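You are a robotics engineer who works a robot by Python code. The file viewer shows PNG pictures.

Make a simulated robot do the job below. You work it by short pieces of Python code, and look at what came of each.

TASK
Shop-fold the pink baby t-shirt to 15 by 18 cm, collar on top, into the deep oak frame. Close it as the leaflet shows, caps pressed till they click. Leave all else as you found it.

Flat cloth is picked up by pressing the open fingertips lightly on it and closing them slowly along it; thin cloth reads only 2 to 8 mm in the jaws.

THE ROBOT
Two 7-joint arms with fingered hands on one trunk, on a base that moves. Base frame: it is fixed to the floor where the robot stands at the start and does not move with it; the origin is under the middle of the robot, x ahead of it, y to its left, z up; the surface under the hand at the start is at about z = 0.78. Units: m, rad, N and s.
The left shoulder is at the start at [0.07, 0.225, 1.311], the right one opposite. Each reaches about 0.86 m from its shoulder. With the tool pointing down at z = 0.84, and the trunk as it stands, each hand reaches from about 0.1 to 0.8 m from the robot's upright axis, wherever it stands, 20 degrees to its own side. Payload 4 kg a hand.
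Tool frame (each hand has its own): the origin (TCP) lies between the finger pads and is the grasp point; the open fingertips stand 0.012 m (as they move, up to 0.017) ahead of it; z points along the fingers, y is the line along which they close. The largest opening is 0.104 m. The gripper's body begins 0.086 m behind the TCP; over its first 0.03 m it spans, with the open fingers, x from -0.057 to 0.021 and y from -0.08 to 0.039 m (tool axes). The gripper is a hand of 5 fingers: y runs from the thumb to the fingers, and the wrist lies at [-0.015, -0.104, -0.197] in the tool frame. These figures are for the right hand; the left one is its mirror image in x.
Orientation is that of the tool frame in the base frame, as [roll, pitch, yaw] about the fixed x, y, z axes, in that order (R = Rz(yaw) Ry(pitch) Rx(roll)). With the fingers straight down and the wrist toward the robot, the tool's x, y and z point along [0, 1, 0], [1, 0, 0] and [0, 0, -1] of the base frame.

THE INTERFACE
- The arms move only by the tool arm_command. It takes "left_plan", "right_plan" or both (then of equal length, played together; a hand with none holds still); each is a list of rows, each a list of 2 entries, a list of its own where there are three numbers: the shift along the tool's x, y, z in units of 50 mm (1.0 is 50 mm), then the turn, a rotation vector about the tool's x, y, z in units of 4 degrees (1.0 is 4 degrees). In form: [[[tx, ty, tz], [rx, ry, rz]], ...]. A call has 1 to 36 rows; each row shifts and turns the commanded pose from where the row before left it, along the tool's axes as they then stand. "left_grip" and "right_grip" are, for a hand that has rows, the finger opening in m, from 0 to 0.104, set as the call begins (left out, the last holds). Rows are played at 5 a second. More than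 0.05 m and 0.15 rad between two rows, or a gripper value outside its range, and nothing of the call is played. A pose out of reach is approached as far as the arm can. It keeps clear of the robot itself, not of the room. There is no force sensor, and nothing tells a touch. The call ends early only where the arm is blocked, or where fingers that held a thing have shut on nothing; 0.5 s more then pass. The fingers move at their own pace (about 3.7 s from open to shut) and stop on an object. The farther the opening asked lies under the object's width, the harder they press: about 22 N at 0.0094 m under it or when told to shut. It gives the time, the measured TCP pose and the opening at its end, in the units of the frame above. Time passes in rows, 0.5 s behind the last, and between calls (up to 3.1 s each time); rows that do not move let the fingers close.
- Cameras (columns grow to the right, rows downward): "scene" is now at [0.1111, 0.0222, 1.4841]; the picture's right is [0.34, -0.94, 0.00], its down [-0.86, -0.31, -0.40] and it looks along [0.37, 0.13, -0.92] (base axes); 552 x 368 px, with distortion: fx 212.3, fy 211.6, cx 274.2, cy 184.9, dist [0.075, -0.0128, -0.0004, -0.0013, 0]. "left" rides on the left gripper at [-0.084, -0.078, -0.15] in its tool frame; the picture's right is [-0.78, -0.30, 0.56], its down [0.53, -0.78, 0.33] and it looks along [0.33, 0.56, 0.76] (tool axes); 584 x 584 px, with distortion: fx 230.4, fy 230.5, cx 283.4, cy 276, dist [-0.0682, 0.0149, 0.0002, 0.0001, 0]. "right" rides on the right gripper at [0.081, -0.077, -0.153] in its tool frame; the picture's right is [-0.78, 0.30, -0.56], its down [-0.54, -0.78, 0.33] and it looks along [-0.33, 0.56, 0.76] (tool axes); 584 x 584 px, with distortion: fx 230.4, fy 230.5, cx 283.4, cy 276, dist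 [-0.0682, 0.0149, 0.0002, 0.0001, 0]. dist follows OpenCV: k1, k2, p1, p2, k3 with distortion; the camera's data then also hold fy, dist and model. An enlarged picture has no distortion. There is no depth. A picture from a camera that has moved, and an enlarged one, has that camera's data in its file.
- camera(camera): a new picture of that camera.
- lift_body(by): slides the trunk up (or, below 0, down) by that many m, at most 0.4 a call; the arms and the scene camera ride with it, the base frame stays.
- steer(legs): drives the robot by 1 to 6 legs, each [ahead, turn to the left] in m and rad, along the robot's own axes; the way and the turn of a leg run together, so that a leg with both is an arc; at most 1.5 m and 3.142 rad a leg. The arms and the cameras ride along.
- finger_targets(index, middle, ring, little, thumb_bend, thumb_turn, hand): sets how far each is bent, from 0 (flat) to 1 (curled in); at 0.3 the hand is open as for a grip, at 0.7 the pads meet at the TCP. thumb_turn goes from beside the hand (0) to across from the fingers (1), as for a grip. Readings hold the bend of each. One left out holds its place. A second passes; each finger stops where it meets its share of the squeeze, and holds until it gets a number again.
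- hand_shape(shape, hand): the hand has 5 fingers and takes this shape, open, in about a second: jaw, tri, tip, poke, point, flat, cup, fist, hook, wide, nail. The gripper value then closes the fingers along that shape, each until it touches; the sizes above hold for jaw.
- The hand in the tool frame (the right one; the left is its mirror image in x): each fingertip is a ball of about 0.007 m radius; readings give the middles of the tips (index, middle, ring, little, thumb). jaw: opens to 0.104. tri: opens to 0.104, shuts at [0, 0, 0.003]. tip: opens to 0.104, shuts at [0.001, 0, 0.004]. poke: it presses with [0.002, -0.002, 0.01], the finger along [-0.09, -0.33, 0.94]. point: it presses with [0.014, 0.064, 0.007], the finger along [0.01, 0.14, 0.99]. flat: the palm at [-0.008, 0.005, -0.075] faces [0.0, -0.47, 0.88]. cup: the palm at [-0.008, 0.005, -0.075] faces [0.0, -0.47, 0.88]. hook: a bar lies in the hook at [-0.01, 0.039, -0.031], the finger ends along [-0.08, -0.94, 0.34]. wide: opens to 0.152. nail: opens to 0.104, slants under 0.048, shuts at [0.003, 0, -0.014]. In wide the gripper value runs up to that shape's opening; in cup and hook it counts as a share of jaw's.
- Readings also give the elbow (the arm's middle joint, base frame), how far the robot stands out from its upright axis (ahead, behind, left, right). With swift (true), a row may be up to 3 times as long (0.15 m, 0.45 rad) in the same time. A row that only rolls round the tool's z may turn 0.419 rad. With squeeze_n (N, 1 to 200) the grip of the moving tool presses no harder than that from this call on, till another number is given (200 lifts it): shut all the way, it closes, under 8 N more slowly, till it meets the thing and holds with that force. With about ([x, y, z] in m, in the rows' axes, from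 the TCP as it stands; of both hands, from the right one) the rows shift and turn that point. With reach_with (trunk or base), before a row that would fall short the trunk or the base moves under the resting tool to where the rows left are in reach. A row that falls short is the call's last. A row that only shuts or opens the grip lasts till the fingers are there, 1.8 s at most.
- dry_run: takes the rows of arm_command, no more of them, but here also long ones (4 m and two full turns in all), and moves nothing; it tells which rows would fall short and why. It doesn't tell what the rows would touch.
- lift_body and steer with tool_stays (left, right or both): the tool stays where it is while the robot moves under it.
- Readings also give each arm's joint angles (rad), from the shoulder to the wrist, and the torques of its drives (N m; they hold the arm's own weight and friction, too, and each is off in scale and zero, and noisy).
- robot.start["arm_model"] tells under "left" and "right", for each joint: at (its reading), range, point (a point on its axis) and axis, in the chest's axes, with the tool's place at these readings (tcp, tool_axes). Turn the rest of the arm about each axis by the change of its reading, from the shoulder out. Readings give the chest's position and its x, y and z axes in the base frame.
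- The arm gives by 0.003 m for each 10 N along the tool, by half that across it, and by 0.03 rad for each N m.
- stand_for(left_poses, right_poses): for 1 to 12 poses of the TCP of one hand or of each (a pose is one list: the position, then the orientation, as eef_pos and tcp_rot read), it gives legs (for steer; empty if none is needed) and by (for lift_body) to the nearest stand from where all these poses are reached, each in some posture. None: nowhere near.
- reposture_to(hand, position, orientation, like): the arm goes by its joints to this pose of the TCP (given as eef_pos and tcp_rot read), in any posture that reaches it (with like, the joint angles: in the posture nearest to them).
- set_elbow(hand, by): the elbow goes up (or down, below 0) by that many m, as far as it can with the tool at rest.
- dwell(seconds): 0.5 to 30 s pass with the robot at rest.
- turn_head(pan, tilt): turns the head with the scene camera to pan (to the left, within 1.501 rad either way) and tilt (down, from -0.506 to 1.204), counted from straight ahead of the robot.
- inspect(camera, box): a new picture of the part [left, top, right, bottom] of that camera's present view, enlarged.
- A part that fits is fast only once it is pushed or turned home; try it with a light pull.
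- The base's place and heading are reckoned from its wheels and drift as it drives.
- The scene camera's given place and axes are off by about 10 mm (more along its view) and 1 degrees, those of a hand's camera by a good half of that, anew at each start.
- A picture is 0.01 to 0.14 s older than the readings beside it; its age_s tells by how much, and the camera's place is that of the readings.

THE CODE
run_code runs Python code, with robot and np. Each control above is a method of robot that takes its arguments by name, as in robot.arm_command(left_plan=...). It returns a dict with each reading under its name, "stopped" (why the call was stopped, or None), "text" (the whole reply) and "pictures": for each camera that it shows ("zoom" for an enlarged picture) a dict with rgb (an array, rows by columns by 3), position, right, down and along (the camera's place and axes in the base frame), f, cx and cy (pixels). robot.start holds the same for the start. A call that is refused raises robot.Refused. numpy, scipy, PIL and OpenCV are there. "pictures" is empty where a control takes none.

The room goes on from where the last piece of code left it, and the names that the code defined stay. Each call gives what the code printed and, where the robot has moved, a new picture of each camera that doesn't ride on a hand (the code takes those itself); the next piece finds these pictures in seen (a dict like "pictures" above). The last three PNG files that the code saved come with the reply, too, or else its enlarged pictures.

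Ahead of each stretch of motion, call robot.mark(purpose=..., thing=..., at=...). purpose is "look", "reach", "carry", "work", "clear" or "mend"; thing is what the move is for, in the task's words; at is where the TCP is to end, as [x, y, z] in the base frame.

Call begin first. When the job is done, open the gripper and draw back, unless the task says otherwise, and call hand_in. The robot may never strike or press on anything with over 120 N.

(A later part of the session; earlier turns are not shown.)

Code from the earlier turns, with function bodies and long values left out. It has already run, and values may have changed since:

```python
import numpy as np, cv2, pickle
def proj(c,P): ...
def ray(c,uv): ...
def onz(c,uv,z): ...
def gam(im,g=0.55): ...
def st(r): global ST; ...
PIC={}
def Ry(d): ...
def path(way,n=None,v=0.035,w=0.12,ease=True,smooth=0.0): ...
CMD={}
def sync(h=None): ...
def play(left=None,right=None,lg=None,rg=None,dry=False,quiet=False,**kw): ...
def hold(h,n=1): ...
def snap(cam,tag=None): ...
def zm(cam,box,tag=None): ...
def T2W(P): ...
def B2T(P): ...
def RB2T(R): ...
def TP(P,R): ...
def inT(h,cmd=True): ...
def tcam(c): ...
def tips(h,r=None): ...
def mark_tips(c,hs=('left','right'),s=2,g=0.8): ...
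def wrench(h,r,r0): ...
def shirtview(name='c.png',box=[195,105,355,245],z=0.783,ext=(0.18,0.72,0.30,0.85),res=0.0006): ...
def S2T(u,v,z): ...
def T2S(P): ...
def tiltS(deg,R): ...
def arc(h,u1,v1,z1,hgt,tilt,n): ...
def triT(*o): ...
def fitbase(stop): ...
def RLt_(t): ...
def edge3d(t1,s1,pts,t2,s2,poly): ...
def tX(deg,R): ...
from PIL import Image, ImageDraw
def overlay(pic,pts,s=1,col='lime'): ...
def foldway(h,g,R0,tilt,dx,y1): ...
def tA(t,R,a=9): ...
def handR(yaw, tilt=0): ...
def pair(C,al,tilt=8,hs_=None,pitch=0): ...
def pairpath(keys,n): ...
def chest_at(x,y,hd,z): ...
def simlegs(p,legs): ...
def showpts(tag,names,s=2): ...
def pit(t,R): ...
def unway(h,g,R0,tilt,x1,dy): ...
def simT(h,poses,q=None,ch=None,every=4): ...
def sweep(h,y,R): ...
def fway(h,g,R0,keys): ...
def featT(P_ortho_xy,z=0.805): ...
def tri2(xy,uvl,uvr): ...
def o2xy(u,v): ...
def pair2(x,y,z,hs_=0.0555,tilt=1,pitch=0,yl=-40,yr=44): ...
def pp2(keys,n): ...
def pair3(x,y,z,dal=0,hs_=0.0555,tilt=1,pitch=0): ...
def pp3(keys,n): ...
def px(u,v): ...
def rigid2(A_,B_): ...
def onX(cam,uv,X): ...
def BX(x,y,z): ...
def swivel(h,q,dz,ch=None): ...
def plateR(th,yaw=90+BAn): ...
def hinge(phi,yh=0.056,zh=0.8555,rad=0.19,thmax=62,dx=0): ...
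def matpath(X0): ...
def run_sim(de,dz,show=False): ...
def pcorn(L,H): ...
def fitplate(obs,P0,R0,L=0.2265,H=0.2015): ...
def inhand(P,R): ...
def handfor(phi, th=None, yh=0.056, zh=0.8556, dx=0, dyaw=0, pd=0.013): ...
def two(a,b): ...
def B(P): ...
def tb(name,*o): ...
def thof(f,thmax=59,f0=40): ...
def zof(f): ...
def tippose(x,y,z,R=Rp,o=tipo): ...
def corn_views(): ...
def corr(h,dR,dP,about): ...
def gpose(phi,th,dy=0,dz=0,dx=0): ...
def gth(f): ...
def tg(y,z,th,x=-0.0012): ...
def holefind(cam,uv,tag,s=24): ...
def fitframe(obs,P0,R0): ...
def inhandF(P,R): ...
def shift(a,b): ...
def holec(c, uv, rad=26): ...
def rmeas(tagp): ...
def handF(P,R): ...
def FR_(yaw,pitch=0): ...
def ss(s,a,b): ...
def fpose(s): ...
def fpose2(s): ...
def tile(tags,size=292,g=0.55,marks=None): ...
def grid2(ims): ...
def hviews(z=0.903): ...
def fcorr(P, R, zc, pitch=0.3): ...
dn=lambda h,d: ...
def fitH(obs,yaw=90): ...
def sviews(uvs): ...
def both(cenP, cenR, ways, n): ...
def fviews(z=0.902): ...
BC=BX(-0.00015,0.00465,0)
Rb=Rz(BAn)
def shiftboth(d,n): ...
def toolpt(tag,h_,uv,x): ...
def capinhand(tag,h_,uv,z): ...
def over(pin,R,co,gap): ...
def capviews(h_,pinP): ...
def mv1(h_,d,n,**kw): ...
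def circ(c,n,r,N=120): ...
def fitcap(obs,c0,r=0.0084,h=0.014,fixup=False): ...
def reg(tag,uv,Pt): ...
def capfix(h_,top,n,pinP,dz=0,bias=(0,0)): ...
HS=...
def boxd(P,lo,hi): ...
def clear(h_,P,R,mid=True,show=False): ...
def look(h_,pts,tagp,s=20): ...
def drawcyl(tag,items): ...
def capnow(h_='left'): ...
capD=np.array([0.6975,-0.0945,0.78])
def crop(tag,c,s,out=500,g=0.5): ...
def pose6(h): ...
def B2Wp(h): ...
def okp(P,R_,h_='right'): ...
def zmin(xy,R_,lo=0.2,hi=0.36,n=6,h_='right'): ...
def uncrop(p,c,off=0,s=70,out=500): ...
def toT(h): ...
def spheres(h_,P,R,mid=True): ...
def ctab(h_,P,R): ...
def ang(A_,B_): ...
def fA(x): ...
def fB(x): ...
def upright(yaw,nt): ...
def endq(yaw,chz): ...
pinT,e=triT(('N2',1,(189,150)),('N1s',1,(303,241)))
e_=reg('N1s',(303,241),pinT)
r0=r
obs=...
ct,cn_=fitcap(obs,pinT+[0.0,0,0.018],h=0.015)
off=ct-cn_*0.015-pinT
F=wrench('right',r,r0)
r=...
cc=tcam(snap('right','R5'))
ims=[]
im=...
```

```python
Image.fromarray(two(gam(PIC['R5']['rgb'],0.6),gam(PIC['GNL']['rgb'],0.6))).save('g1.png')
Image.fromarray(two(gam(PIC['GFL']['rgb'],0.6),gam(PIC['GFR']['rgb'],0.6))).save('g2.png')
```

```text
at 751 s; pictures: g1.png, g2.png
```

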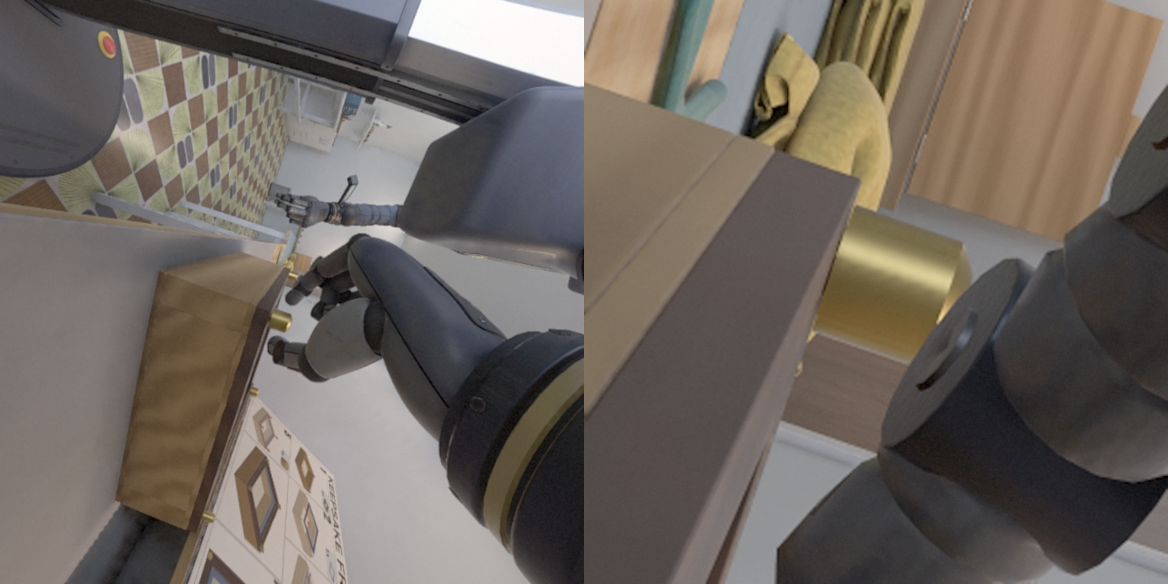

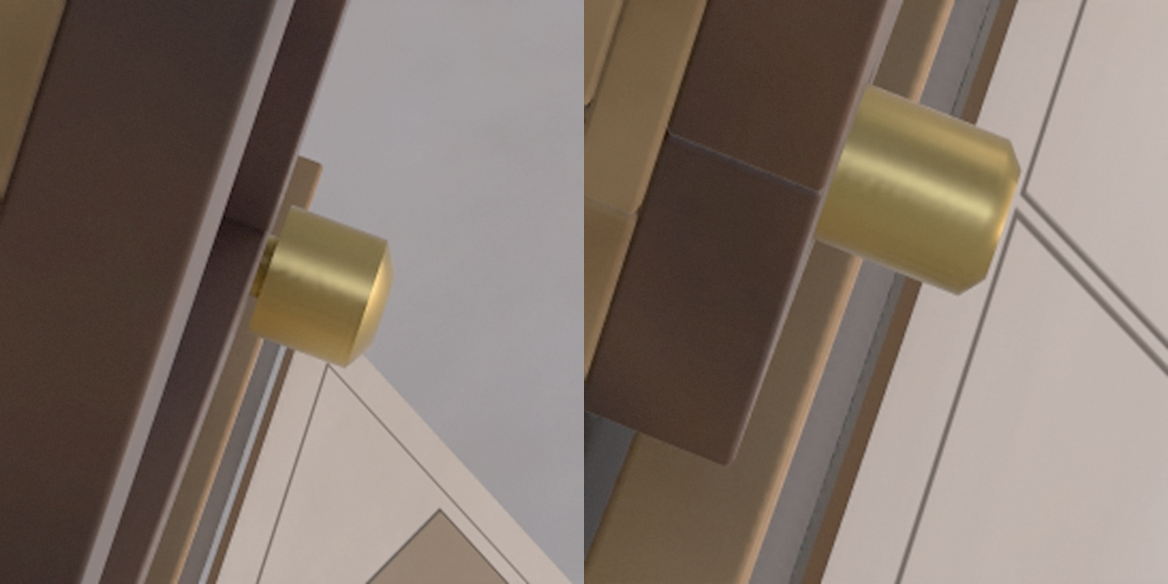

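```python
def clear2(h_,P,R,show=False):
    Q,rr=spheres(h_,P,R,False)
    # tip shape: index stands at x~0
    Q0=np.array([s[0] for s in HS+[((-0.010,0.039,-0.073),0.012),((-0.010,0.028,-0.033),0.012),((-0.010,0.003,-0.033),0.011)]]); Q0[:3,0]=[0.0,0.002,0.004]; Q=P+Q0@R.T
    Qb=(Q-BC)@Rb; u_=np.array([0.146,0,0.264]); u_/=np.linalg.norm(u_); nn=np.array([-u_[2],0,u_[0]]); Ql=np.c_[(Q-[0.544,0,0.88])@u_,Q[:,1],(Q-[0.544,0,0.88])@nn]
    d=dict(wall=0.74-Q[:,0],rwall=Q[:,1]+0.3205,box=boxd(Qb,[-0.137,-0.122,0.78],[0.137,0.122,0.875]),plat=boxd(Q,[0.527,-0.059,0.861],[0.745,0.394,0.876]),
        legR=boxd(Q,[0.53,-0.039,0.78],[0.745,-0.023,0.87]),leaf=boxd(Ql,[0,-0.046,-0.008],[0.31,0.382,0.002]),rack=boxd(Q,[0.563,-0.266,0.78],[0.669,-0.103,0.812]))
    o={k:((v-rr).min(),int((v-rr).argmin())) for k,v in d.items()}
    if show: print({k:(round(float(v[0]),3),v[1]) for k,v in o.items() if v[0]<0.04})
    return min(v[0] for v in o.values())
res=[]
for yaw in range(90,151,5):
  for tl in (-5,0,5,10):
    for pt in range(20,51,5):
      R=handR(yaw,tl)@Ry(-pt); P=capD+[0,0,0.0105]-R@np.array([0,0,0.004])
      res.append((clear2('right',P,R),yaw,tl,pt))
res=np.array(res)
for tl in (-5,0,5,10):
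    m_=res[res[:,2]==tl]; m_=m_[np.argsort(-m_[:,0])][:3]
    for c_,yaw,tl_,pt in m_:
        R=handR(yaw,tl_)@Ry(-pt); P=capD+[0,0,0.0105]-R@np.array([0,0,0.004]); print(round(c_,3),yaw,tl_,pt,'wrist',(P+R@np.array([-0.015,-0.104,-0.197])).round(3),end=' '); clear2('right',P,R,True)
```

```text
0.007 130.0 -5.0 40.0 wrist [ 0.665 -0.239  0.963] {'wall': (0.021, 11), 'rwall': (0.022, 18), 'plat': (0.008, 9), 'legR': (0.024, 6), 'rack': (0.007, 28)}
0.006 135.0 -5.0 35.0 wrist [ 0.687 -0.23   0.972] {'wall': (0.006, 17), 'rwall': (0.022, 18), 'plat': (0.006, 9), 'legR': (0.023, 6), 'rack': (0.008, 2)}
0.005 125.0 -5.0 40.0 wrist [ 0.652 -0.235  0.963] {'wall': (0.022, 11), 'rwall': (0.03, 18), 'plat': (0.005, 8), 'legR': (0.022, 6), 'rack': (0.007, 28)}
0.008 130.0 0.0 40.0 wrist [ 0.674 -0.25   0.954] {'wall': (0.019, 17), 'rwall': (0.017, 18), 'plat': (0.011, 9), 'legR': (0.027, 6), 'rack': (0.008, 28)}
0.008 125.0 0.0 40.0 wrist [ 0.661 -0.247  0.954] {'wall': (0.022, 11), 'rwall': (0.025, 18), 'plat': (0.01, 9), 'legR': (0.026, 6), 'rack': (0.008, 28)}
0.008 130.0 0.0 35.0 wrist [ 0.685 -0.24   0.964] {'wall': (0.008, 17), 'rwall': (0.022, 18), 'plat': (0.008, 9), 'legR': (0.025, 6), 'rack': (0.011, 2)}
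0.011 125.0 5.0 35.0 wrist [ 0.681 -0.251  0.954] {'wall': (0.012, 17), 'rwall': (0.023, 17), 'plat': (0.011, 9), 'legR': (0.027, 6), 'rack': (0.012, 28)}
0.01 120.0 5.0 35.0 wrist [ 0.668 -0.249  0.954] {'wall': (0.024, 11), 'rwall': (0.025, 17), 'plat': (0.01, 5), 'legR': (0.025, 2), 'rack': (0.012, 28)}
0.009 125.0 5.0 40.0 wrist [ 0.669 -0.259  0.944] {'wall': (0.022, 11), 'rwall': (0.015, 17), 'plat': (0.014, 9), 'legR': (0.029, 6), 'rack': (0.009, 28)}
0.012 120.0 10.0 35.0 wrist [ 0.675 -0.261  0.943] {'wall': (0.018, 17), 'rwall': (0.013, 17), 'plat': (0.016, 9), 'legR': (0.027, 2), 'rack': (0.012, 13)}
0.011 115.0 10.0 30.0 wrist [ 0.675 -0.253  0.951] {'wall': (0.018, 17), 'rwall': (0.021, 17), 'plat': (0.011, 5), 'legR': (0.023, 2), 'rack': (0.013, 13)}
0.009 110.0 10.0 30.0 wrist [ 0.661 -0.25   0.951] {'wall': (0.02, 10), 'rwall': (0.023, 17), 'plat': (0.009, 5), 'legR': (0.02, 2), 'rack': (0.009, 13)}
at 751 s; pictures: none, as the robot has not moved
```

```python
def zat(tag,uv,xy):
    c=tcam(tag); d=ray(c,uv); d=d[1] if isinstance(d,tuple) else d; p=c['position']; t=((np.array(xy)-p[:2])@d[:2])/(d[:2]@d[:2]); Q=p+t*d; return round(Q[2],4),round(float(np.linalg.norm(Q[:2]-xy)),4)
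print(tcam('GNL')['position'])
NLxy=(0.2305,0.2935); FLxy=(0.4768,0.3025); FRxy=(0.4875,0.0836); NRxy=(0.2391,0.0735)
print('NL cap top rim',zat('GNL',(965-584,243),NLxy),'bottom',zat('GNL',(855-584,207),NLxy),zat('GNL',(815-584,330),NLxy),'frame corner top',zat('GNL',(859-584,180),(0.220,0.3046)),'frame bottom',zat('GNL',(778-584,152),(0.220,0.3046)))
print('FL cap top rim',zat('GFL',(388,240),FLxy),zat('GFL',(345,367),FLxy),'bottom',zat('GFL',(292,207),FLxy),zat('GFL',(250,333),FLxy),'pin foot',zat('GFL',(270,236),FLxy),zat('GFL',(251,295),FLxy))
print('NR cap top rim',zat('N6',(1049-584,179),NRxy),zat('N6',(992-584,353),NRxy),'bottom',zat('N6',(903-584,128),NRxy),zat('N6',(841-584,302),NRxy),'pin foot',zat('N6',(866-584,172),NRxy),'frame corner top',zat('N6',(863-584,158),(0.2293,0.0625)),zat('N6',(744-584,116),(0.2293,0.0625)))
print('FR pin top',zat('GFR',(1003-584,225),FRxy),'foot',zat('GFR',(872-584,87),FRxy),zat('GFR',(817-584,238),FRxy),'frame corner',zat('GFR',(730-584,465),(0.498,0.0735)))
```

```text
[ 0.1757 -0.1084  0.8843]
NL cap top rim (np.float64(0.8919), 0.0077) bottom (np.float64(0.8773), 0.0075) (np.float64(0.8776), 0.0089) frame corner top (np.float64(0.8764), 0.0007) frame bottom (np.float64(0.8653), 0.0007)
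FL cap top rim (np.float64(0.8933), 0.0087) (np.float64(0.8933), 0.008) bottom (np.float64(0.8789), 0.0084) (np.float64(0.8792), 0.0081) pin foot (np.float64(0.8773), 0.004) (np.float64(0.8776), 0.0037)
NR cap top rim (np.float64(0.893), 0.0085) (np.float64(0.8932), 0.0079) bottom (np.float64(0.8789), 0.0084) (np.float64(0.8788), 0.0081) pin foot (np.float64(0.877), 0.0036) frame corner top (np.float64(0.8769), 0.0013) (np.float64(0.8661), 0.0013)
FR pin top (np.float64(0.8905), 0.0029) foot (np.float64(0.8779), 0.0068) (np.float64(0.8779), 0.001) frame corner (np.float64(0.8775), 0.002)
at 751 s; pictures: none, as the robot has not moved
```

```python
capNR=np.array([0.2391,0.0735,0.8955])
Pc,Rc=inT('right')
robot.mark(purpose='reach',thing='near-right cap',at=[float(v) for v in T2W(capNR+[0,0,0.016])])
RV=handR(125,0)
p1=path([CMD['right'],TP(Pc+[0,-0.003,0.028],Rc),TP(np.array([0.24,0.07,0.93]),handR(130,0)@Ry(-35))],n=8,smooth=0.2)
PV=np.array([capNR[0],capNR[1],0.912])-RV@np.array([-0.0008,-0.0005,0])
p2=path([p1[-1],TP(PV+[0,0,0.008],RV),TP(PV,RV)],n=10,smooth=0.2)
simT('right',p1+p2,every=4)
d=play(right=p1+p2,dry=True,quiet=True)
if 'every row is in reach' in d['text']:
    r=play(right=p1)
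    r=robot.hand_shape(shape='tri',hand='right'); st(r)
    r=play(right=p2+hold('right',0) if False else p2,rg=0.003,squeeze_n=10)
    print(r['right_fingertips'],r['right_gripper_width'])
    cl=tcam(snap('left','L5')); print(proj(cl,capNR),proj(cl,[0.4768,0.3025,0.89]))
    Image.fromarray(gam(PIC['L5']['rgb'],0.6)).save('o2.png')
```

```text
r 0 e0.000 [-0.77  0.3   0.64  2.22  1.84 -1.67 -2.79] elb [-0.107 -0.081  0.994] wr [ 0.201 -0.125  1.003]
r 4 e0.000 [-0.77  0.44  0.67  2.42  1.74 -1.61 -2.31] elb [-0.087 -0.121  1.008] wr [ 0.216 -0.096  1.074]
r 8 e0.000 [-0.71  0.58  0.61  2.49  1.66 -1.61 -1.98] elb [-0.053 -0.152  1.014] wr [ 0.233 -0.071  1.103]
r 12 e0.000 [-0.54  0.79  0.4   2.48  1.6  -1.65 -1.58] elb [ 0.017 -0.19   1.025] wr [ 0.271 -0.037  1.117]
r 16 e0.000 [-0.28  0.93  0.1   2.4   1.62 -1.7  -1.26] elb [ 0.086 -0.204  1.036] wr [ 0.31  -0.004  1.114]
r 17 e0.000 [-0.29  0.92  0.09  2.39  1.6  -1.69 -1.27] elb [ 0.085 -0.204  1.034] wr [ 0.31  -0.003  1.109]
every row is in reach
right fingertips at the last pose, as now bent (base frame): [[0.232, 0.115, 0.909], [0.255, 0.101, 0.961], [0.27, 0.108, 0.968], [0.279, 0.115, 0.975], [0.261, 0.08, 0.91]]
right at [0.2487 0.0945 0.931 ] err [ 0.1166 -1.3756  1.    ] rot [ 0.21 -0.04  0.09] grip 0.0282
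right at [0.2458 0.0979 0.9129] err [-0.6501 -1.2543  0.9   ] rot [ 0.09 -0.07  0.07] grip 0.0568
[[0.009, 0.0553, 0.0044], [-0.009, 0.022, 0.0037], [-0.0248, -0.0066, -0.0552], [-0.0363, -0.0085, -0.0616], [-0.0003, -0.0299, 0.0026]] 0.0568
[177.2198  40.3134] [ 76.6056 202.1569]
at 757 s; pictures: scene, o2.png
```

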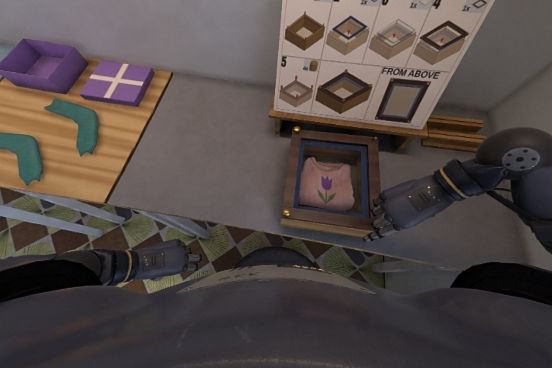

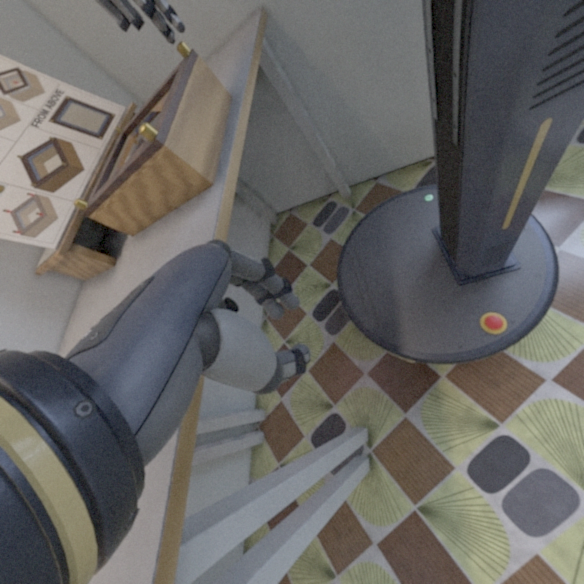

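```python
r=play(right=hold('right',4),rg=0.003); r0=r
print(r['right_fingertips'],r['right_gripper_width'],r['right_bend'])
tp=np.array([B2T(t) for t in tips('right')]); print(tp[[0,1,4]].round(4),tp[[0,1,4]].mean(0).round(4))
zm('left',[166,31,198,63],'P0'); zm('right',[250,290,330,370],'P0r')
Image.fromarray(two(gam(PIC['P0']['rgb'],0.6),gam(PIC['P0r']['rgb'],0.6))).save('o.png')
```

```text
right at [0.2462 0.0979 0.9129] err [-0.2501 -1.2543  0.9   ] rot [ 0.13 -0.12  0.07] grip 0.0296
[[0.0076, 0.0507, 0.0049], [-0.0092, 0.0056, 0.0019], [-0.0248, -0.0056, -0.0655], [-0.0371, -0.0058, -0.0703], [0.0008, -0.0029, -0.0001]] 0.0296 [0.35, 0.71, 1.0, 1.0, 0.75, 1.0]
[[0.2025 0.1094 0.908 ]
 [0.2421 0.0821 0.911 ]
 [0.2388 0.0694 0.913 ]] [0.2278 0.0869 0.9107]
at 763 s; pictures: scene, o.png
```

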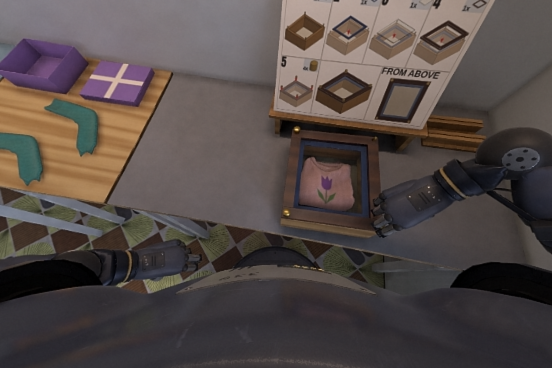

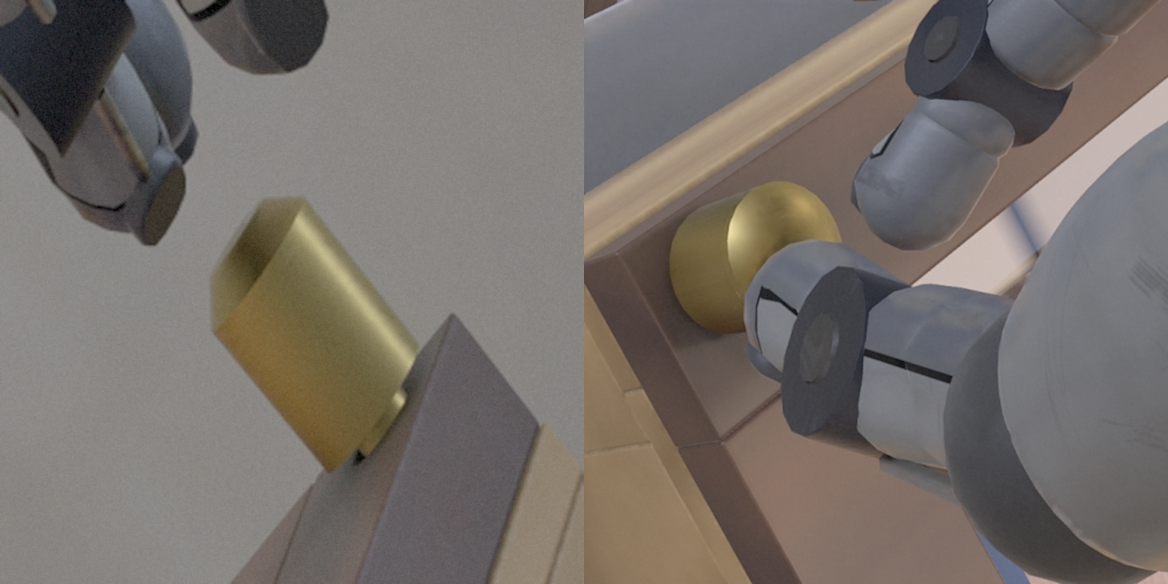

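```python
r=play(right=hold('right',5),rg=0.012,squeeze_n=200)
print(r['right_fingertips'],r['right_gripper_width'],r['right_bend'])
r=play(right=hold('right',3),rg=0.003); r0=r
print(r['right_fingertips'],r['right_gripper_width'],r['right_bend'])
tp=np.array([B2T(t) for t in tips('right')]); print(tp[[0,1,4]].round(4),tp[[0,1,4]].mean(0).round(4))
zm('right',[250,290,330,370],'P0r');
```

```text
right at [0.2462 0.0979 0.9129] err [-0.2501 -1.2543  0.9   ] rot [ 0.13 -0.12  0.07] grip 0.0122
[[0.009, 0.0127, 0.0035], [-0.0086, 0.0133, 0.0046], [-0.0249, -0.0073, -0.0553], [-0.0354, -0.0083, -0.0606], [-0.0007, -0.014, 0.0032]] 0.0122 [0.65, 0.66, 0.95, 0.96, 0.65, 1.0]
right at [0.2462 0.0979 0.9129] err [-0.2501 -1.2543  0.9   ] rot [ 0.13 -0.12  0.07] grip 0.0038
[[0.0087, 0.0081, 0.0041], [-0.0087, 0.0083, 0.004], [-0.0249, -0.0073, -0.0553], [-0.0372, -0.0081, -0.0624], [-0.0007, -0.009, 0.0017]] 0.0038 [0.68, 0.69, 0.95, 0.96, 0.68, 1.0]
[[0.226  0.0739 0.9088]
 [0.2402 0.084  0.9089]
 [0.2435 0.0653 0.9112]] [0.2366 0.0744 0.9096]
at 767 s; pictures: scene, 1583_zoom.png
```

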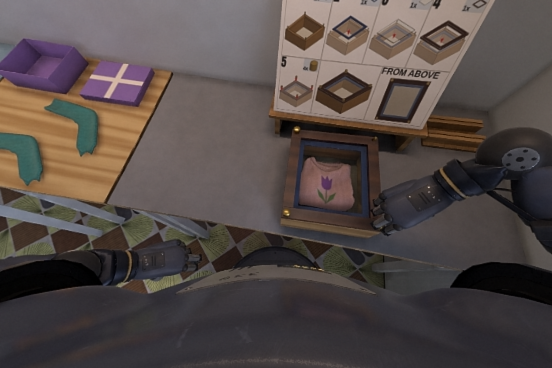

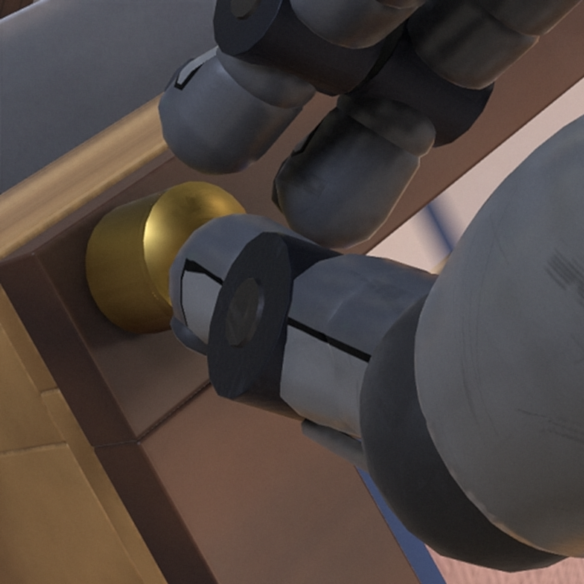

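```python
cT=onz(tcam('P0r'),(200,241),0.8935); cen=tp[[0,1,4]].mean(0); print(cT,cen)
dxy=(0.5*(cT[:2]+capNR[:2])-cen[:2]); print(dxy)
robot.mark(purpose='work',thing='press near-right cap till it clicks',at=[float(v) for v in T2W(np.array([*capNR[:2],0.895]))])
Pc,Rc=inT('right')
r=play(right=path([CMD['right'],TP(Pc+[*dxy,-0.004],Rc),TP(Pc+[*dxy,-0.017],Rc)],n=6)); print(wrench('right',r,r0).round(1),inT('right',False)[0])
zm('left',[166,31,198,63],'P1')
F=wrench('right',r,r0)
if np.hypot(*F[:2])<6:
    r=mv1('right',[0,0,-0.007],3); print(wrench('right',r,r0).round(1),inT('right',False)[0],r['stopped'])
    zm('left',[166,31,198,63],'P2')
Image.fromarray(two(gam(PIC['P1']['rgb'],0.6),gam(PIC['P2']['rgb'],0.6))).save('o.png')
```

```text
[0.2387 0.0747 0.8935] [0.2366 0.0744 0.9096]
[ 0.0023 -0.0003]
right at [0.2476 0.1011 0.9022] err [-1.1662  2.0094  7.2   ] rot [ 0.56 -0.35  0.13] grip 0.0026
[-0.3  2.4 15. ] [0.2395 0.0753 0.9022]
right at [0.2469 0.1016 0.9013] err [-1.8662  2.5094 13.3   ] rot [ 0.75 -0.57  0.25] grip 0.0048
[-0.1  3.2 31.6] [0.2388 0.0758 0.9013] None
at 769 s; pictures: scene, o.png
```

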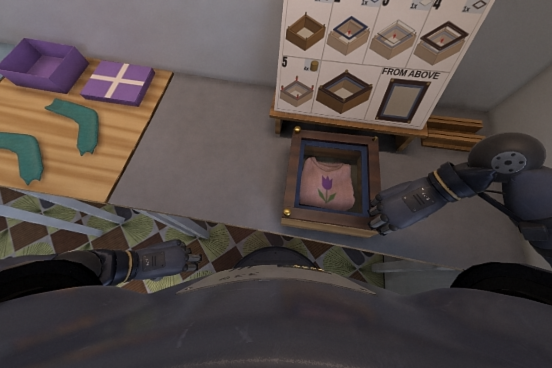

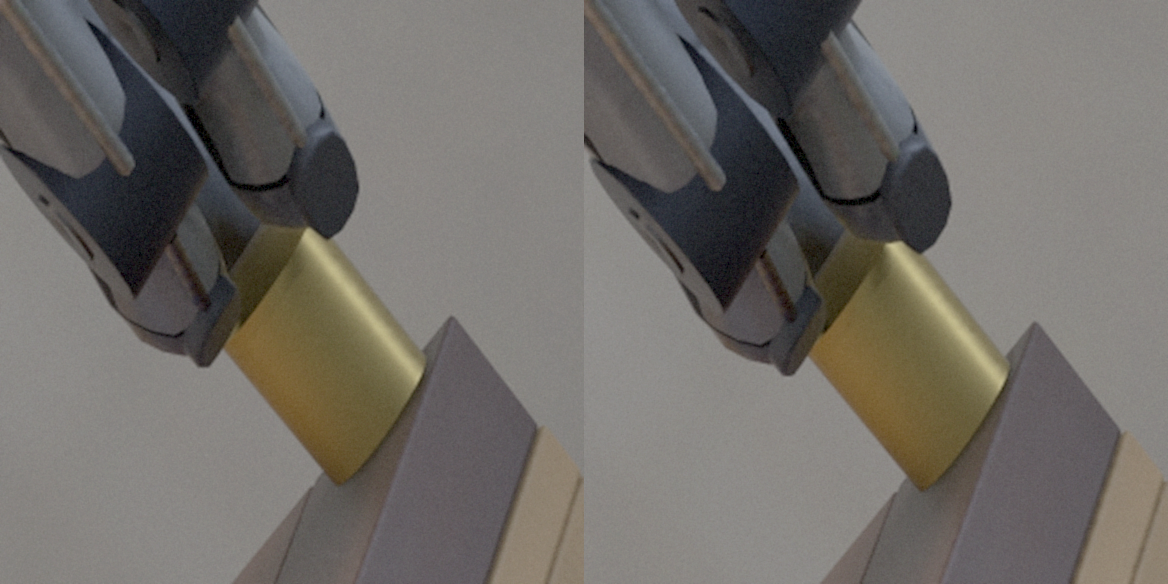

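```python
robot.mark(purpose='work',thing='check near-right cap with a light pull',at=[float(v) for v in T2W(np.array([*capNR[:2],0.892]))])
Pc,Rc=inT('right')
r=play(right=path([CMD['right'],TP(np.array([Pc[0],Pc[1],0.907]),Rc)],n=4))
zm('left',[166,31,198,63],'P3')
r=play(right=hold('right',2),rg=0.024)
r=play(right=path([CMD['right'],TP(np.array([Pc[0]-0.0005,Pc[1]+0.0005,0.8905]),Rc)],n=4))
r=play(right=hold('right',5),rg=0.0,squeeze_n=14); r0=r; print(r['right_fingertips'])
zm('left',[166,31,198,63],'P4')
r=mv1('right',[0,0,0.003],3); print(wrench('right',r,r0).round(1), inT('right',False)[0])
zm('left',[166,31,198,63],'P5')
Image.fromarray(two(two(gam(PIC['P3']['rgb'],0.6),gam(PIC['P4']['rgb'],0.6)),gam(PIC['P5']['rgb'],0.6))).save('o.png')
```

```text
right at [0.2491 0.0977 0.9076] err [ 0.3338 -1.3906  0.6   ] rot [ 0.13 -0.12  0.07] grip 0.0038
right at [0.249  0.098  0.9078] err [ 0.2338 -1.0906  0.8   ] rot [ 0.13 -0.12  0.07] grip 0.0232
right at [0.2484 0.0986 0.8912] err [ 0.1751 -0.9456  0.7   ] rot [ 0.13 -0.12  0.07] grip 0.0232
right at [0.2482 0.0982 0.8906] err [-0.0249 -1.3456  0.1   ] rot [ 0.13 -0.12  0.07] grip 0.0098
[[0.0089, 0.0088, 0.0037], [-0.0095, 0.011, 0.0025], [-0.0249, -0.0064, -0.0644], [-0.0368, -0.0061, -0.0696], [0.0004, -0.0121, 0.002]]
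right at [0.2481 0.0982 0.8915] err [-0.1249 -1.3456 -2.    ] rot [ 0.09 -0.07  0.07] grip 0.0088
[-0.2 -0.3 -4.5] [0.2397 0.0724 0.8915]
at 776 s; pictures: scene, o.png
```

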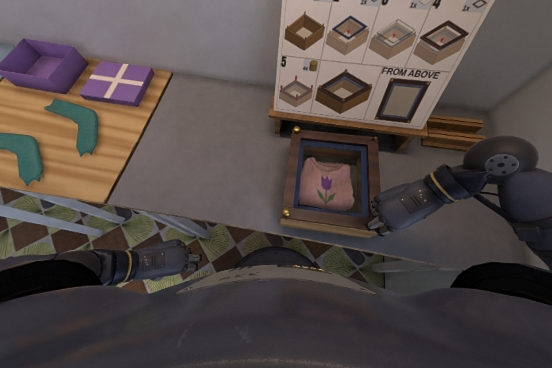

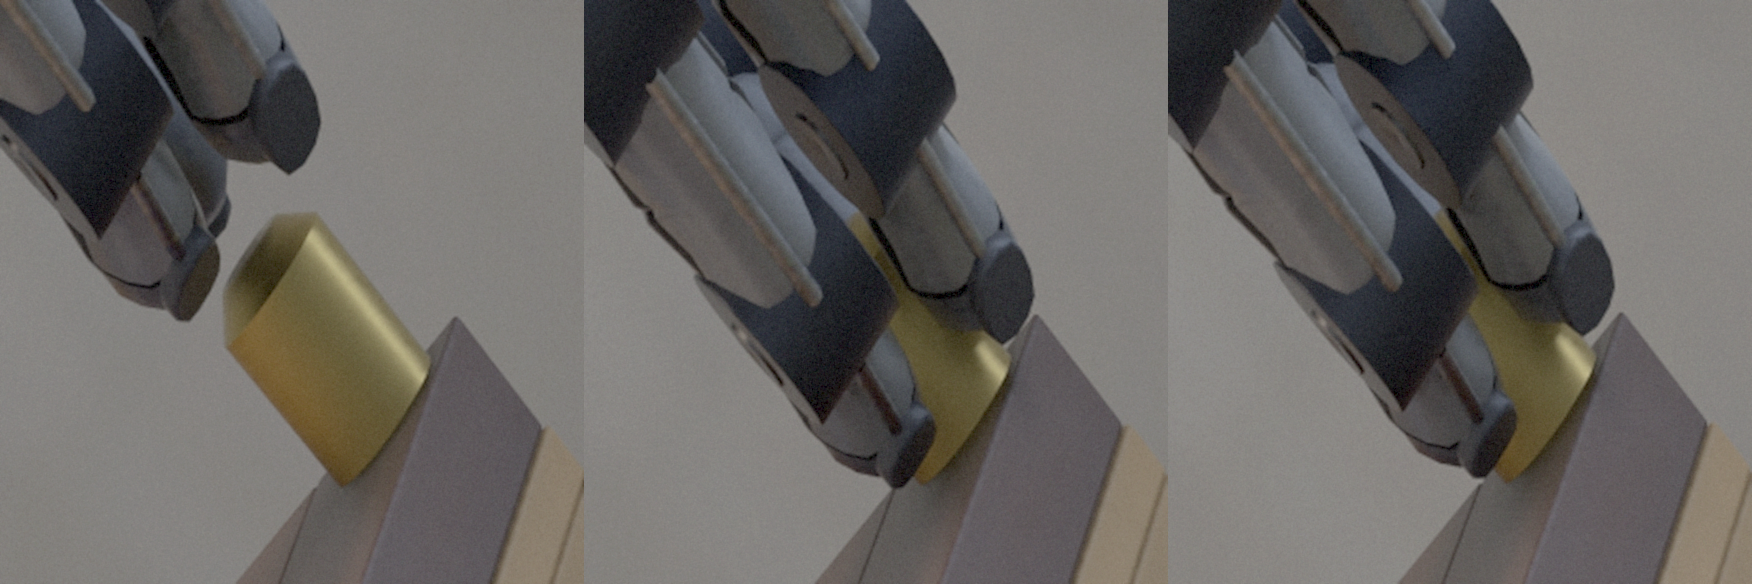

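```python
zm('left',[66,188,96,218],'P6'); zm('left',[133,116,165,148],'P7')
Image.fromarray(two(gam(PIC['P6']['rgb'],0.6),gam(PIC['P7']['rgb'],0.6))).save('o.png')
```

```text
at 776 s; pictures: o.png
```

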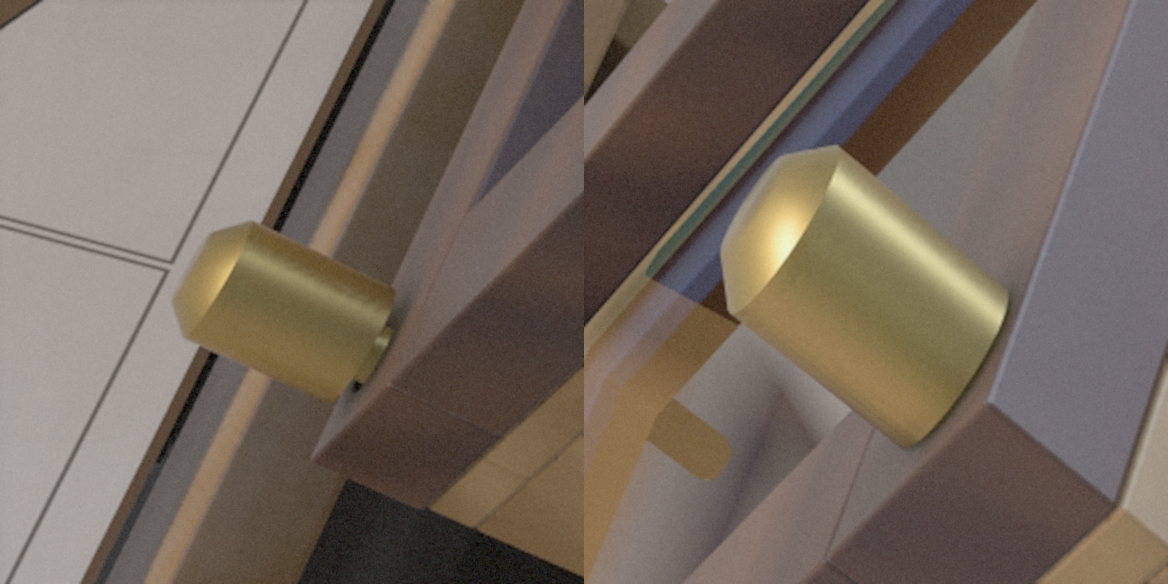

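```python
robot.mark(purpose='clear',thing='near-right cap',at=[float(v) for v in T2W(np.array([0.30,-0.03,0.92]))])
r=play(right=hold('right',2),rg=0.028,squeeze_n=200); sync()
Pc,Rc=inT('right')
RD=handR(122,3)@Ry(-37)
wayR=[CMD['right'],TP(Pc+[0,0,0.025],Rc),TP(np.array([0.33,-0.03,0.915]),handR(122,0)@Ry(-15))]
pr=path(wayR,n=18,smooth=0.2)
capFL=np.array([0.479,0.3007,0.895]); RF=handR(-72,0)
wayL=[CMD['left'],TP(np.array([0.12,0.51,0.86]),handR(-66,0)),TP(np.array([0.38,0.38,0.925]),RF),TP(np.array([0.478,0.302,0.914]),RF)]
pl=path(wayL,n=18,smooth=0.2)
print(inT('left')[0],[round(float(ctab('left',*toT(h))),3) for h in pl]); print([round(float(clear('left',*toT(h))),3) for h in pl]); clear('left',*toT(pl[-1]),show=True)
simT('left',pl,every=6); simT('right',pr,every=6)
d=play(left=pl,right=pr,dry=True,quiet=True)
```

```text
right at [0.248 0.099 0.894] err [-0.2249 -0.5456  0.5   ] rot [ 0.13 -0.12  0.07] grip 0.0268
[0.0694 0.53   0.7851] [0.085, 0.086, 0.078, 0.069, 0.067, 0.074, 0.082, 0.092, 0.1, 0.107, 0.111, 0.117, 0.123, 0.126, 0.127, 0.124, 0.123, 0.122]
[0.214, 0.202, 0.186, 0.165, 0.143, 0.125, 0.111, 0.101, 0.091, 0.081, 0.068, 0.057, 0.047, 0.039, 0.033, 0.029, 0.028, 0.027]
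{'box': np.float64(0.027), 'plat': np.float64(0.039), 'leaf': np.float64(0.043)}
l 0 e0.000 [-0.13  1.55 -1.15  2.4   0.37 -0.23  0.01] elb [-0.054  0.832  1.205] wr [0.047 0.628 0.993]
l 6 e0.000 [ 0.32  1.16 -0.93  2.44  1.06 -0.91 -0.29] elb [0.004 0.808 1.094] wr [0.193 0.563 1.071]
l 12 e0.000 [ 0.75  0.58 -0.97  1.99  1.17 -1.26 -0.31] elb [0.168 0.707 1.029] wr [0.359 0.476 1.112]
l 17 e0.000 [ 0.92  0.26 -1.02  1.54  1.17 -1.25 -0.43] elb [0.245 0.619 1.041] wr [0.46  0.406 1.111]
r 0 e0.000 [-0.3   0.92  0.06  2.37  1.56 -1.67 -1.31] elb [ 0.081 -0.203  1.033] wr [ 0.312 -0.004  1.095]
r 6 e0.000 [-0.37  0.94  0.26  2.31  1.65 -1.69 -1.44] elb [ 0.071 -0.211  1.044] wr [ 0.325 -0.045  1.112]
r 12 e0.000 [-0.42  0.92  0.42  2.17  1.7  -1.71 -1.64] elb [ 0.06  -0.21   1.044] wr [ 0.342 -0.1    1.113]
r 17 e0.000 [-0.41  0.91  0.49  2.06  1.72 -1.72 -1.78] elb [ 0.059 -0.209  1.043] wr [ 0.354 -0.138  1.109]
every row is in reach
left fingertips at the last pose, as now bent (base frame): [[0.468, 0.327, 0.909], [0.484, 0.334, 0.908], [0.487, 0.366, 0.968], [0.497, 0.371, 0.975], [0.458, 0.37, 0.91]]
right fingertips at the last pose, as now bent (base frame): [[0.328, 0.016, 0.909], [0.342, 0.026, 0.914], [0.359, 0.004, 0.976], [0.368, 0.009, 0.985], [0.362, -0.013, 0.913]]
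at 778 s; pictures: scene
```

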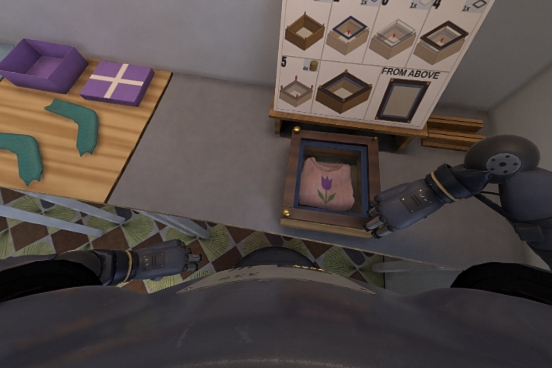

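```python
robot.mark(purpose='mend',thing='far-left cap, not clicked yet',at=[float(v) for v in T2W(np.array([0.478,0.302,0.914]))])
r=play(left=pl,right=pr,lg=0.003,squeeze_n=200); r0=r
print(r['left_fingertips'],r['left_gripper_width'],B2T(np.array(r['right_elbow'])))
tp=np.array([B2T(t) for t in tips('left')]); print(tp[[0,1,4]].round(4),tp[[0,1,4]].mean(0).round(4))
zm('left',[256,290,336,370],'F0')
cr=tcam(snap('right','R6')); uu,vv=proj(cr,capFL); print(uu,vv)
FB=[int(uu-15),int(vv-15),int(uu+15),int(vv+15)]
zm('right',FB,'F0r')
Image.fromarray(two(two(gam(PIC['F0']['rgb'],0.6),gam(PIC['F0r']['rgb'],0.6)),gam(PIC['R6']['rgb'],0.6))).save('o.png')
```

```text
left at [0.4677 0.3495 0.9124] err [ 2.0412  1.9376 -1.6   ] rot [-0.18  0.36  0.54] grip 0.0026
right at [0.3471 0.0036 0.9147] err [ 0.2169 -0.4215 -0.3   ] rot [-0.09  0.27  0.06] grip 0.0268
[[-0.0086, 0.009, 0.0042], [0.0082, 0.0077, 0.0034], [0.0249, -0.0066, -0.0547], [0.0359, -0.0084, -0.0627], [-0.0001, -0.0089, 0.0033]] 0.0026 [ 0.0598 -0.2184  1.057 ]
[[0.4749 0.2925 0.9083]
 [0.4904 0.2991 0.9089]
 [0.4773 0.3122 0.9091]] [0.4808 0.3012 0.9088]
396.28788527614574 307.18576884595285
at 782 s; pictures: scene, o.png
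```

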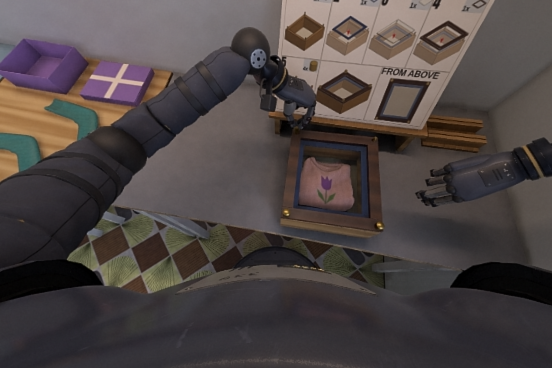

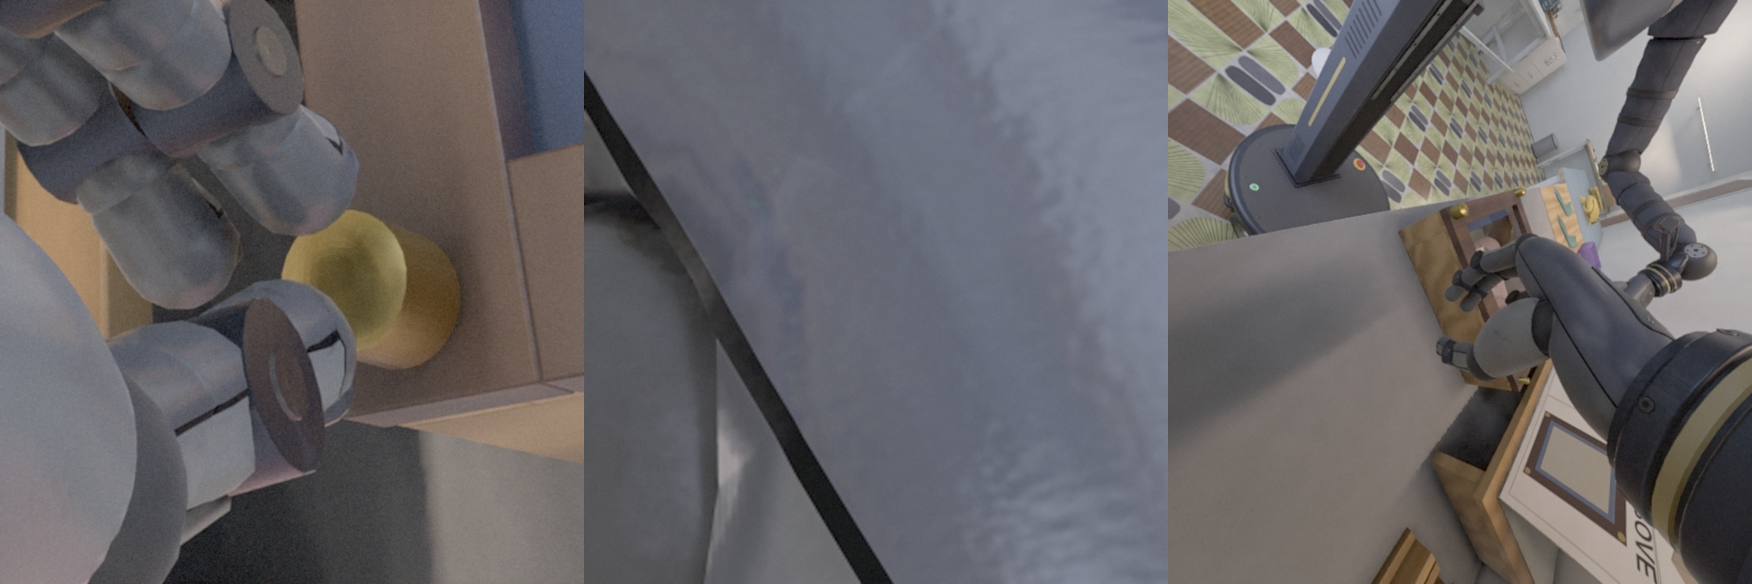

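```python
cT=onz(tcam('F0'),(344,280),0.8925); cen=tp[[0,1,4]].mean(0); print(cT,cen)
cs=tcam(snap('scene','S6')); u,v=proj(cs,cT); FS=[int(u-10),int(v-7),int(u+10),int(v+7)]; zm('scene',FS,'F0s')
dxy=cT[:2]-cen[:2]; print(dxy)
robot.mark(purpose='work',thing='press far-left cap till it clicks',at=[float(v) for v in T2W(np.array([*cT[:2],0.895]))])
Pc,Rc=inT('left')
r=play(left=path([CMD['left'],TP(Pc+[*dxy,-0.005],Rc),TP(Pc+[*dxy,-0.018],Rc)],n=6)); F=wrench('left',r,r0); print(F.round(1),inT('left',False)[0])
zm('left',[256,290,336,370],'F1'); zm('scene',FS,'F1s')
if np.hypot(*F[:2])<6:
    r=mv1('left',[0,0,-0.008],3); print(wrench('left',r,r0).round(1),inT('left',False)[0],r['stopped'])
    zm('left',[256,290,336,370],'F2'); zm('scene',FS,'F2s')
Image.fromarray(two(gam(PIC['F1']['rgb'],0.6),gam(PIC['F2']['rgb'],0.6))).save('o.png')
Image.fromarray(two(two(gam(PIC['F0s']['rgb'],0.6),gam(PIC['F1s']['rgb'],0.6)),gam(PIC['F2s']['rgb'],0.6))).save('o2.png')
```

```text
[0.4774 0.3011 0.8925] [0.4808 0.3012 0.9088]
[-0.0034 -0.0001]
left at [0.4657 0.3467 0.9038] err [ 3.4269 -0.4724  7.8   ] rot [-0.6  -0.44  0.42] grip 0.0034
[ 2.3 -2.2 13.3] [0.478  0.3011 0.9038]
left at [0.4669 0.3464 0.9028] err [ 4.6269 -0.7724 14.8   ] rot [-0.86 -0.99  0.53] grip 0.0034
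[ 3.2 -0.6 25. ] [0.4791 0.3007 0.9028] None
at 784 s; pictures: scene, o.png, o2.png
```

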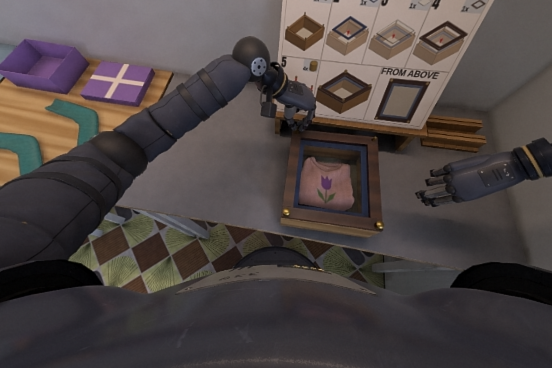

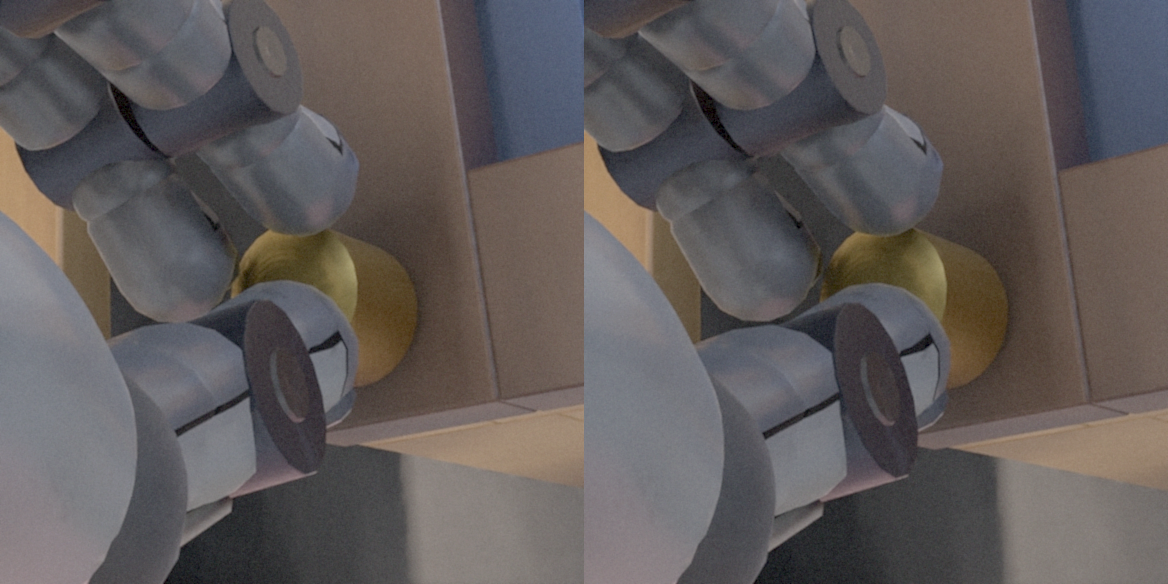

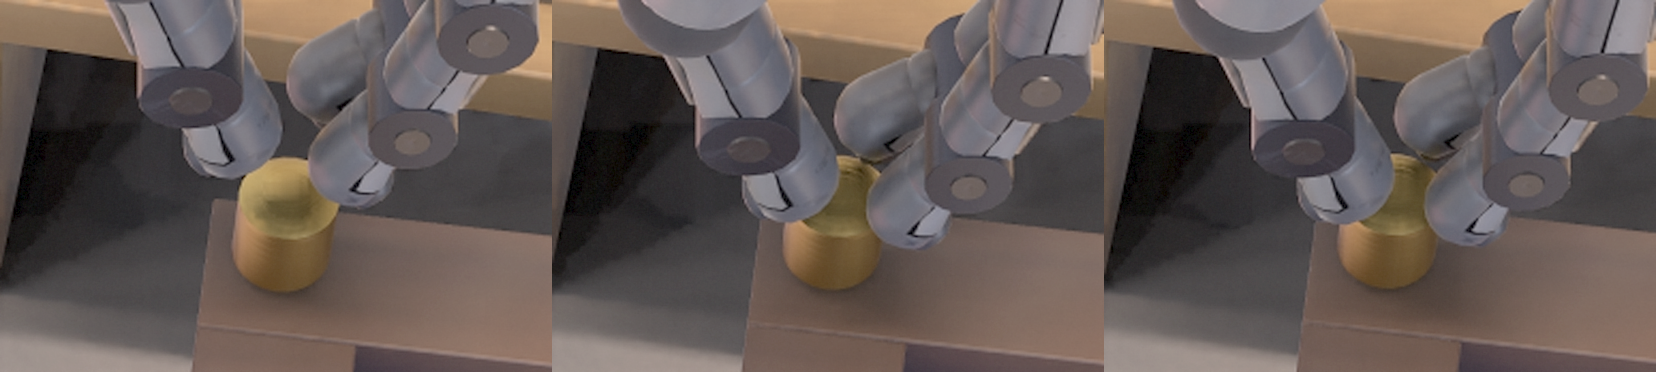

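```python
robot.mark(purpose='work',thing='check far-left cap with a light pull',at=[float(v) for v in T2W(np.array([*cT[:2],0.892]))])
Pc,Rc=inT('left')
r=play(left=path([CMD['left'],TP(np.array([Pc[0],Pc[1],0.909]),Rc)],n=4))
r=play(left=hold('left',2),lg=0.024)
r=play(left=path([CMD['left'],TP(np.array([Pc[0]+0.0005,Pc[1]+0.0005,0.8935]),Rc)],n=4)); ra=r
r=play(left=hold('left',5),rg=None,lg=0.0,squeeze_n=14); r0=r; print(r['left_fingertips'],'grip load',wrench('left',r,ra).round(1),inT('left',False)[0])
zm('left',[256,290,336,370],'F3'); zm('scene',FS,'F3s')
r=mv1('left',[0,0,0.004],3); print(wrench('left',r,ra).round(1), inT('left',False)[0])
zm('left',[256,290,336,370],'F4'); zm('scene',FS,'F4s')
Image.fromarray(two(gam(PIC['F3']['rgb'],0.6),gam(PIC['F4']['rgb'],0.6))).save('o.png')
Image.fromarray(two(gam(PIC['F3s']['rgb'],0.6),gam(PIC['F4s']['rgb'],0.6))).save('o2.png')
```

```text
left at [0.4637 0.3491 0.9072] err [ 1.4269  1.9276 -1.8   ] rot [-0.2   0.23  0.54] grip 0.0018
left at [0.4639 0.3492 0.9072] err [ 1.6269  2.0276 -1.8   ] rot [-0.08  0.28  0.54] grip 0.022
left at [0.464  0.3497 0.8917] err [ 1.272   1.9862 -1.8   ] rot [-0.18  0.36  0.54] grip 0.022
left at [0.4645 0.3496 0.891 ] err [ 1.772   1.8862 -2.5   ] rot [-0.24  0.33  0.54] grip 0.0076
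[[-0.0089, 0.0114, 0.0043], [0.0088, 0.0127, 0.0039], [0.0243, -0.0063, -0.065], [0.0372, -0.0056, -0.0699], [0.0006, -0.0107, 0.0037]] grip load [-0.3 -0.6 -0.8] [0.477  0.3041 0.891 ]
left at [0.4647 0.3498 0.8916] err [ 1.972   2.0862 -5.9   ] rot [-0.07  0.4   0.54] grip 0.0076
[-0.8 -0.8 -7.3] [0.4772 0.3043 0.8916]
at 791 s; pictures: scene, o.png, o2.png
```

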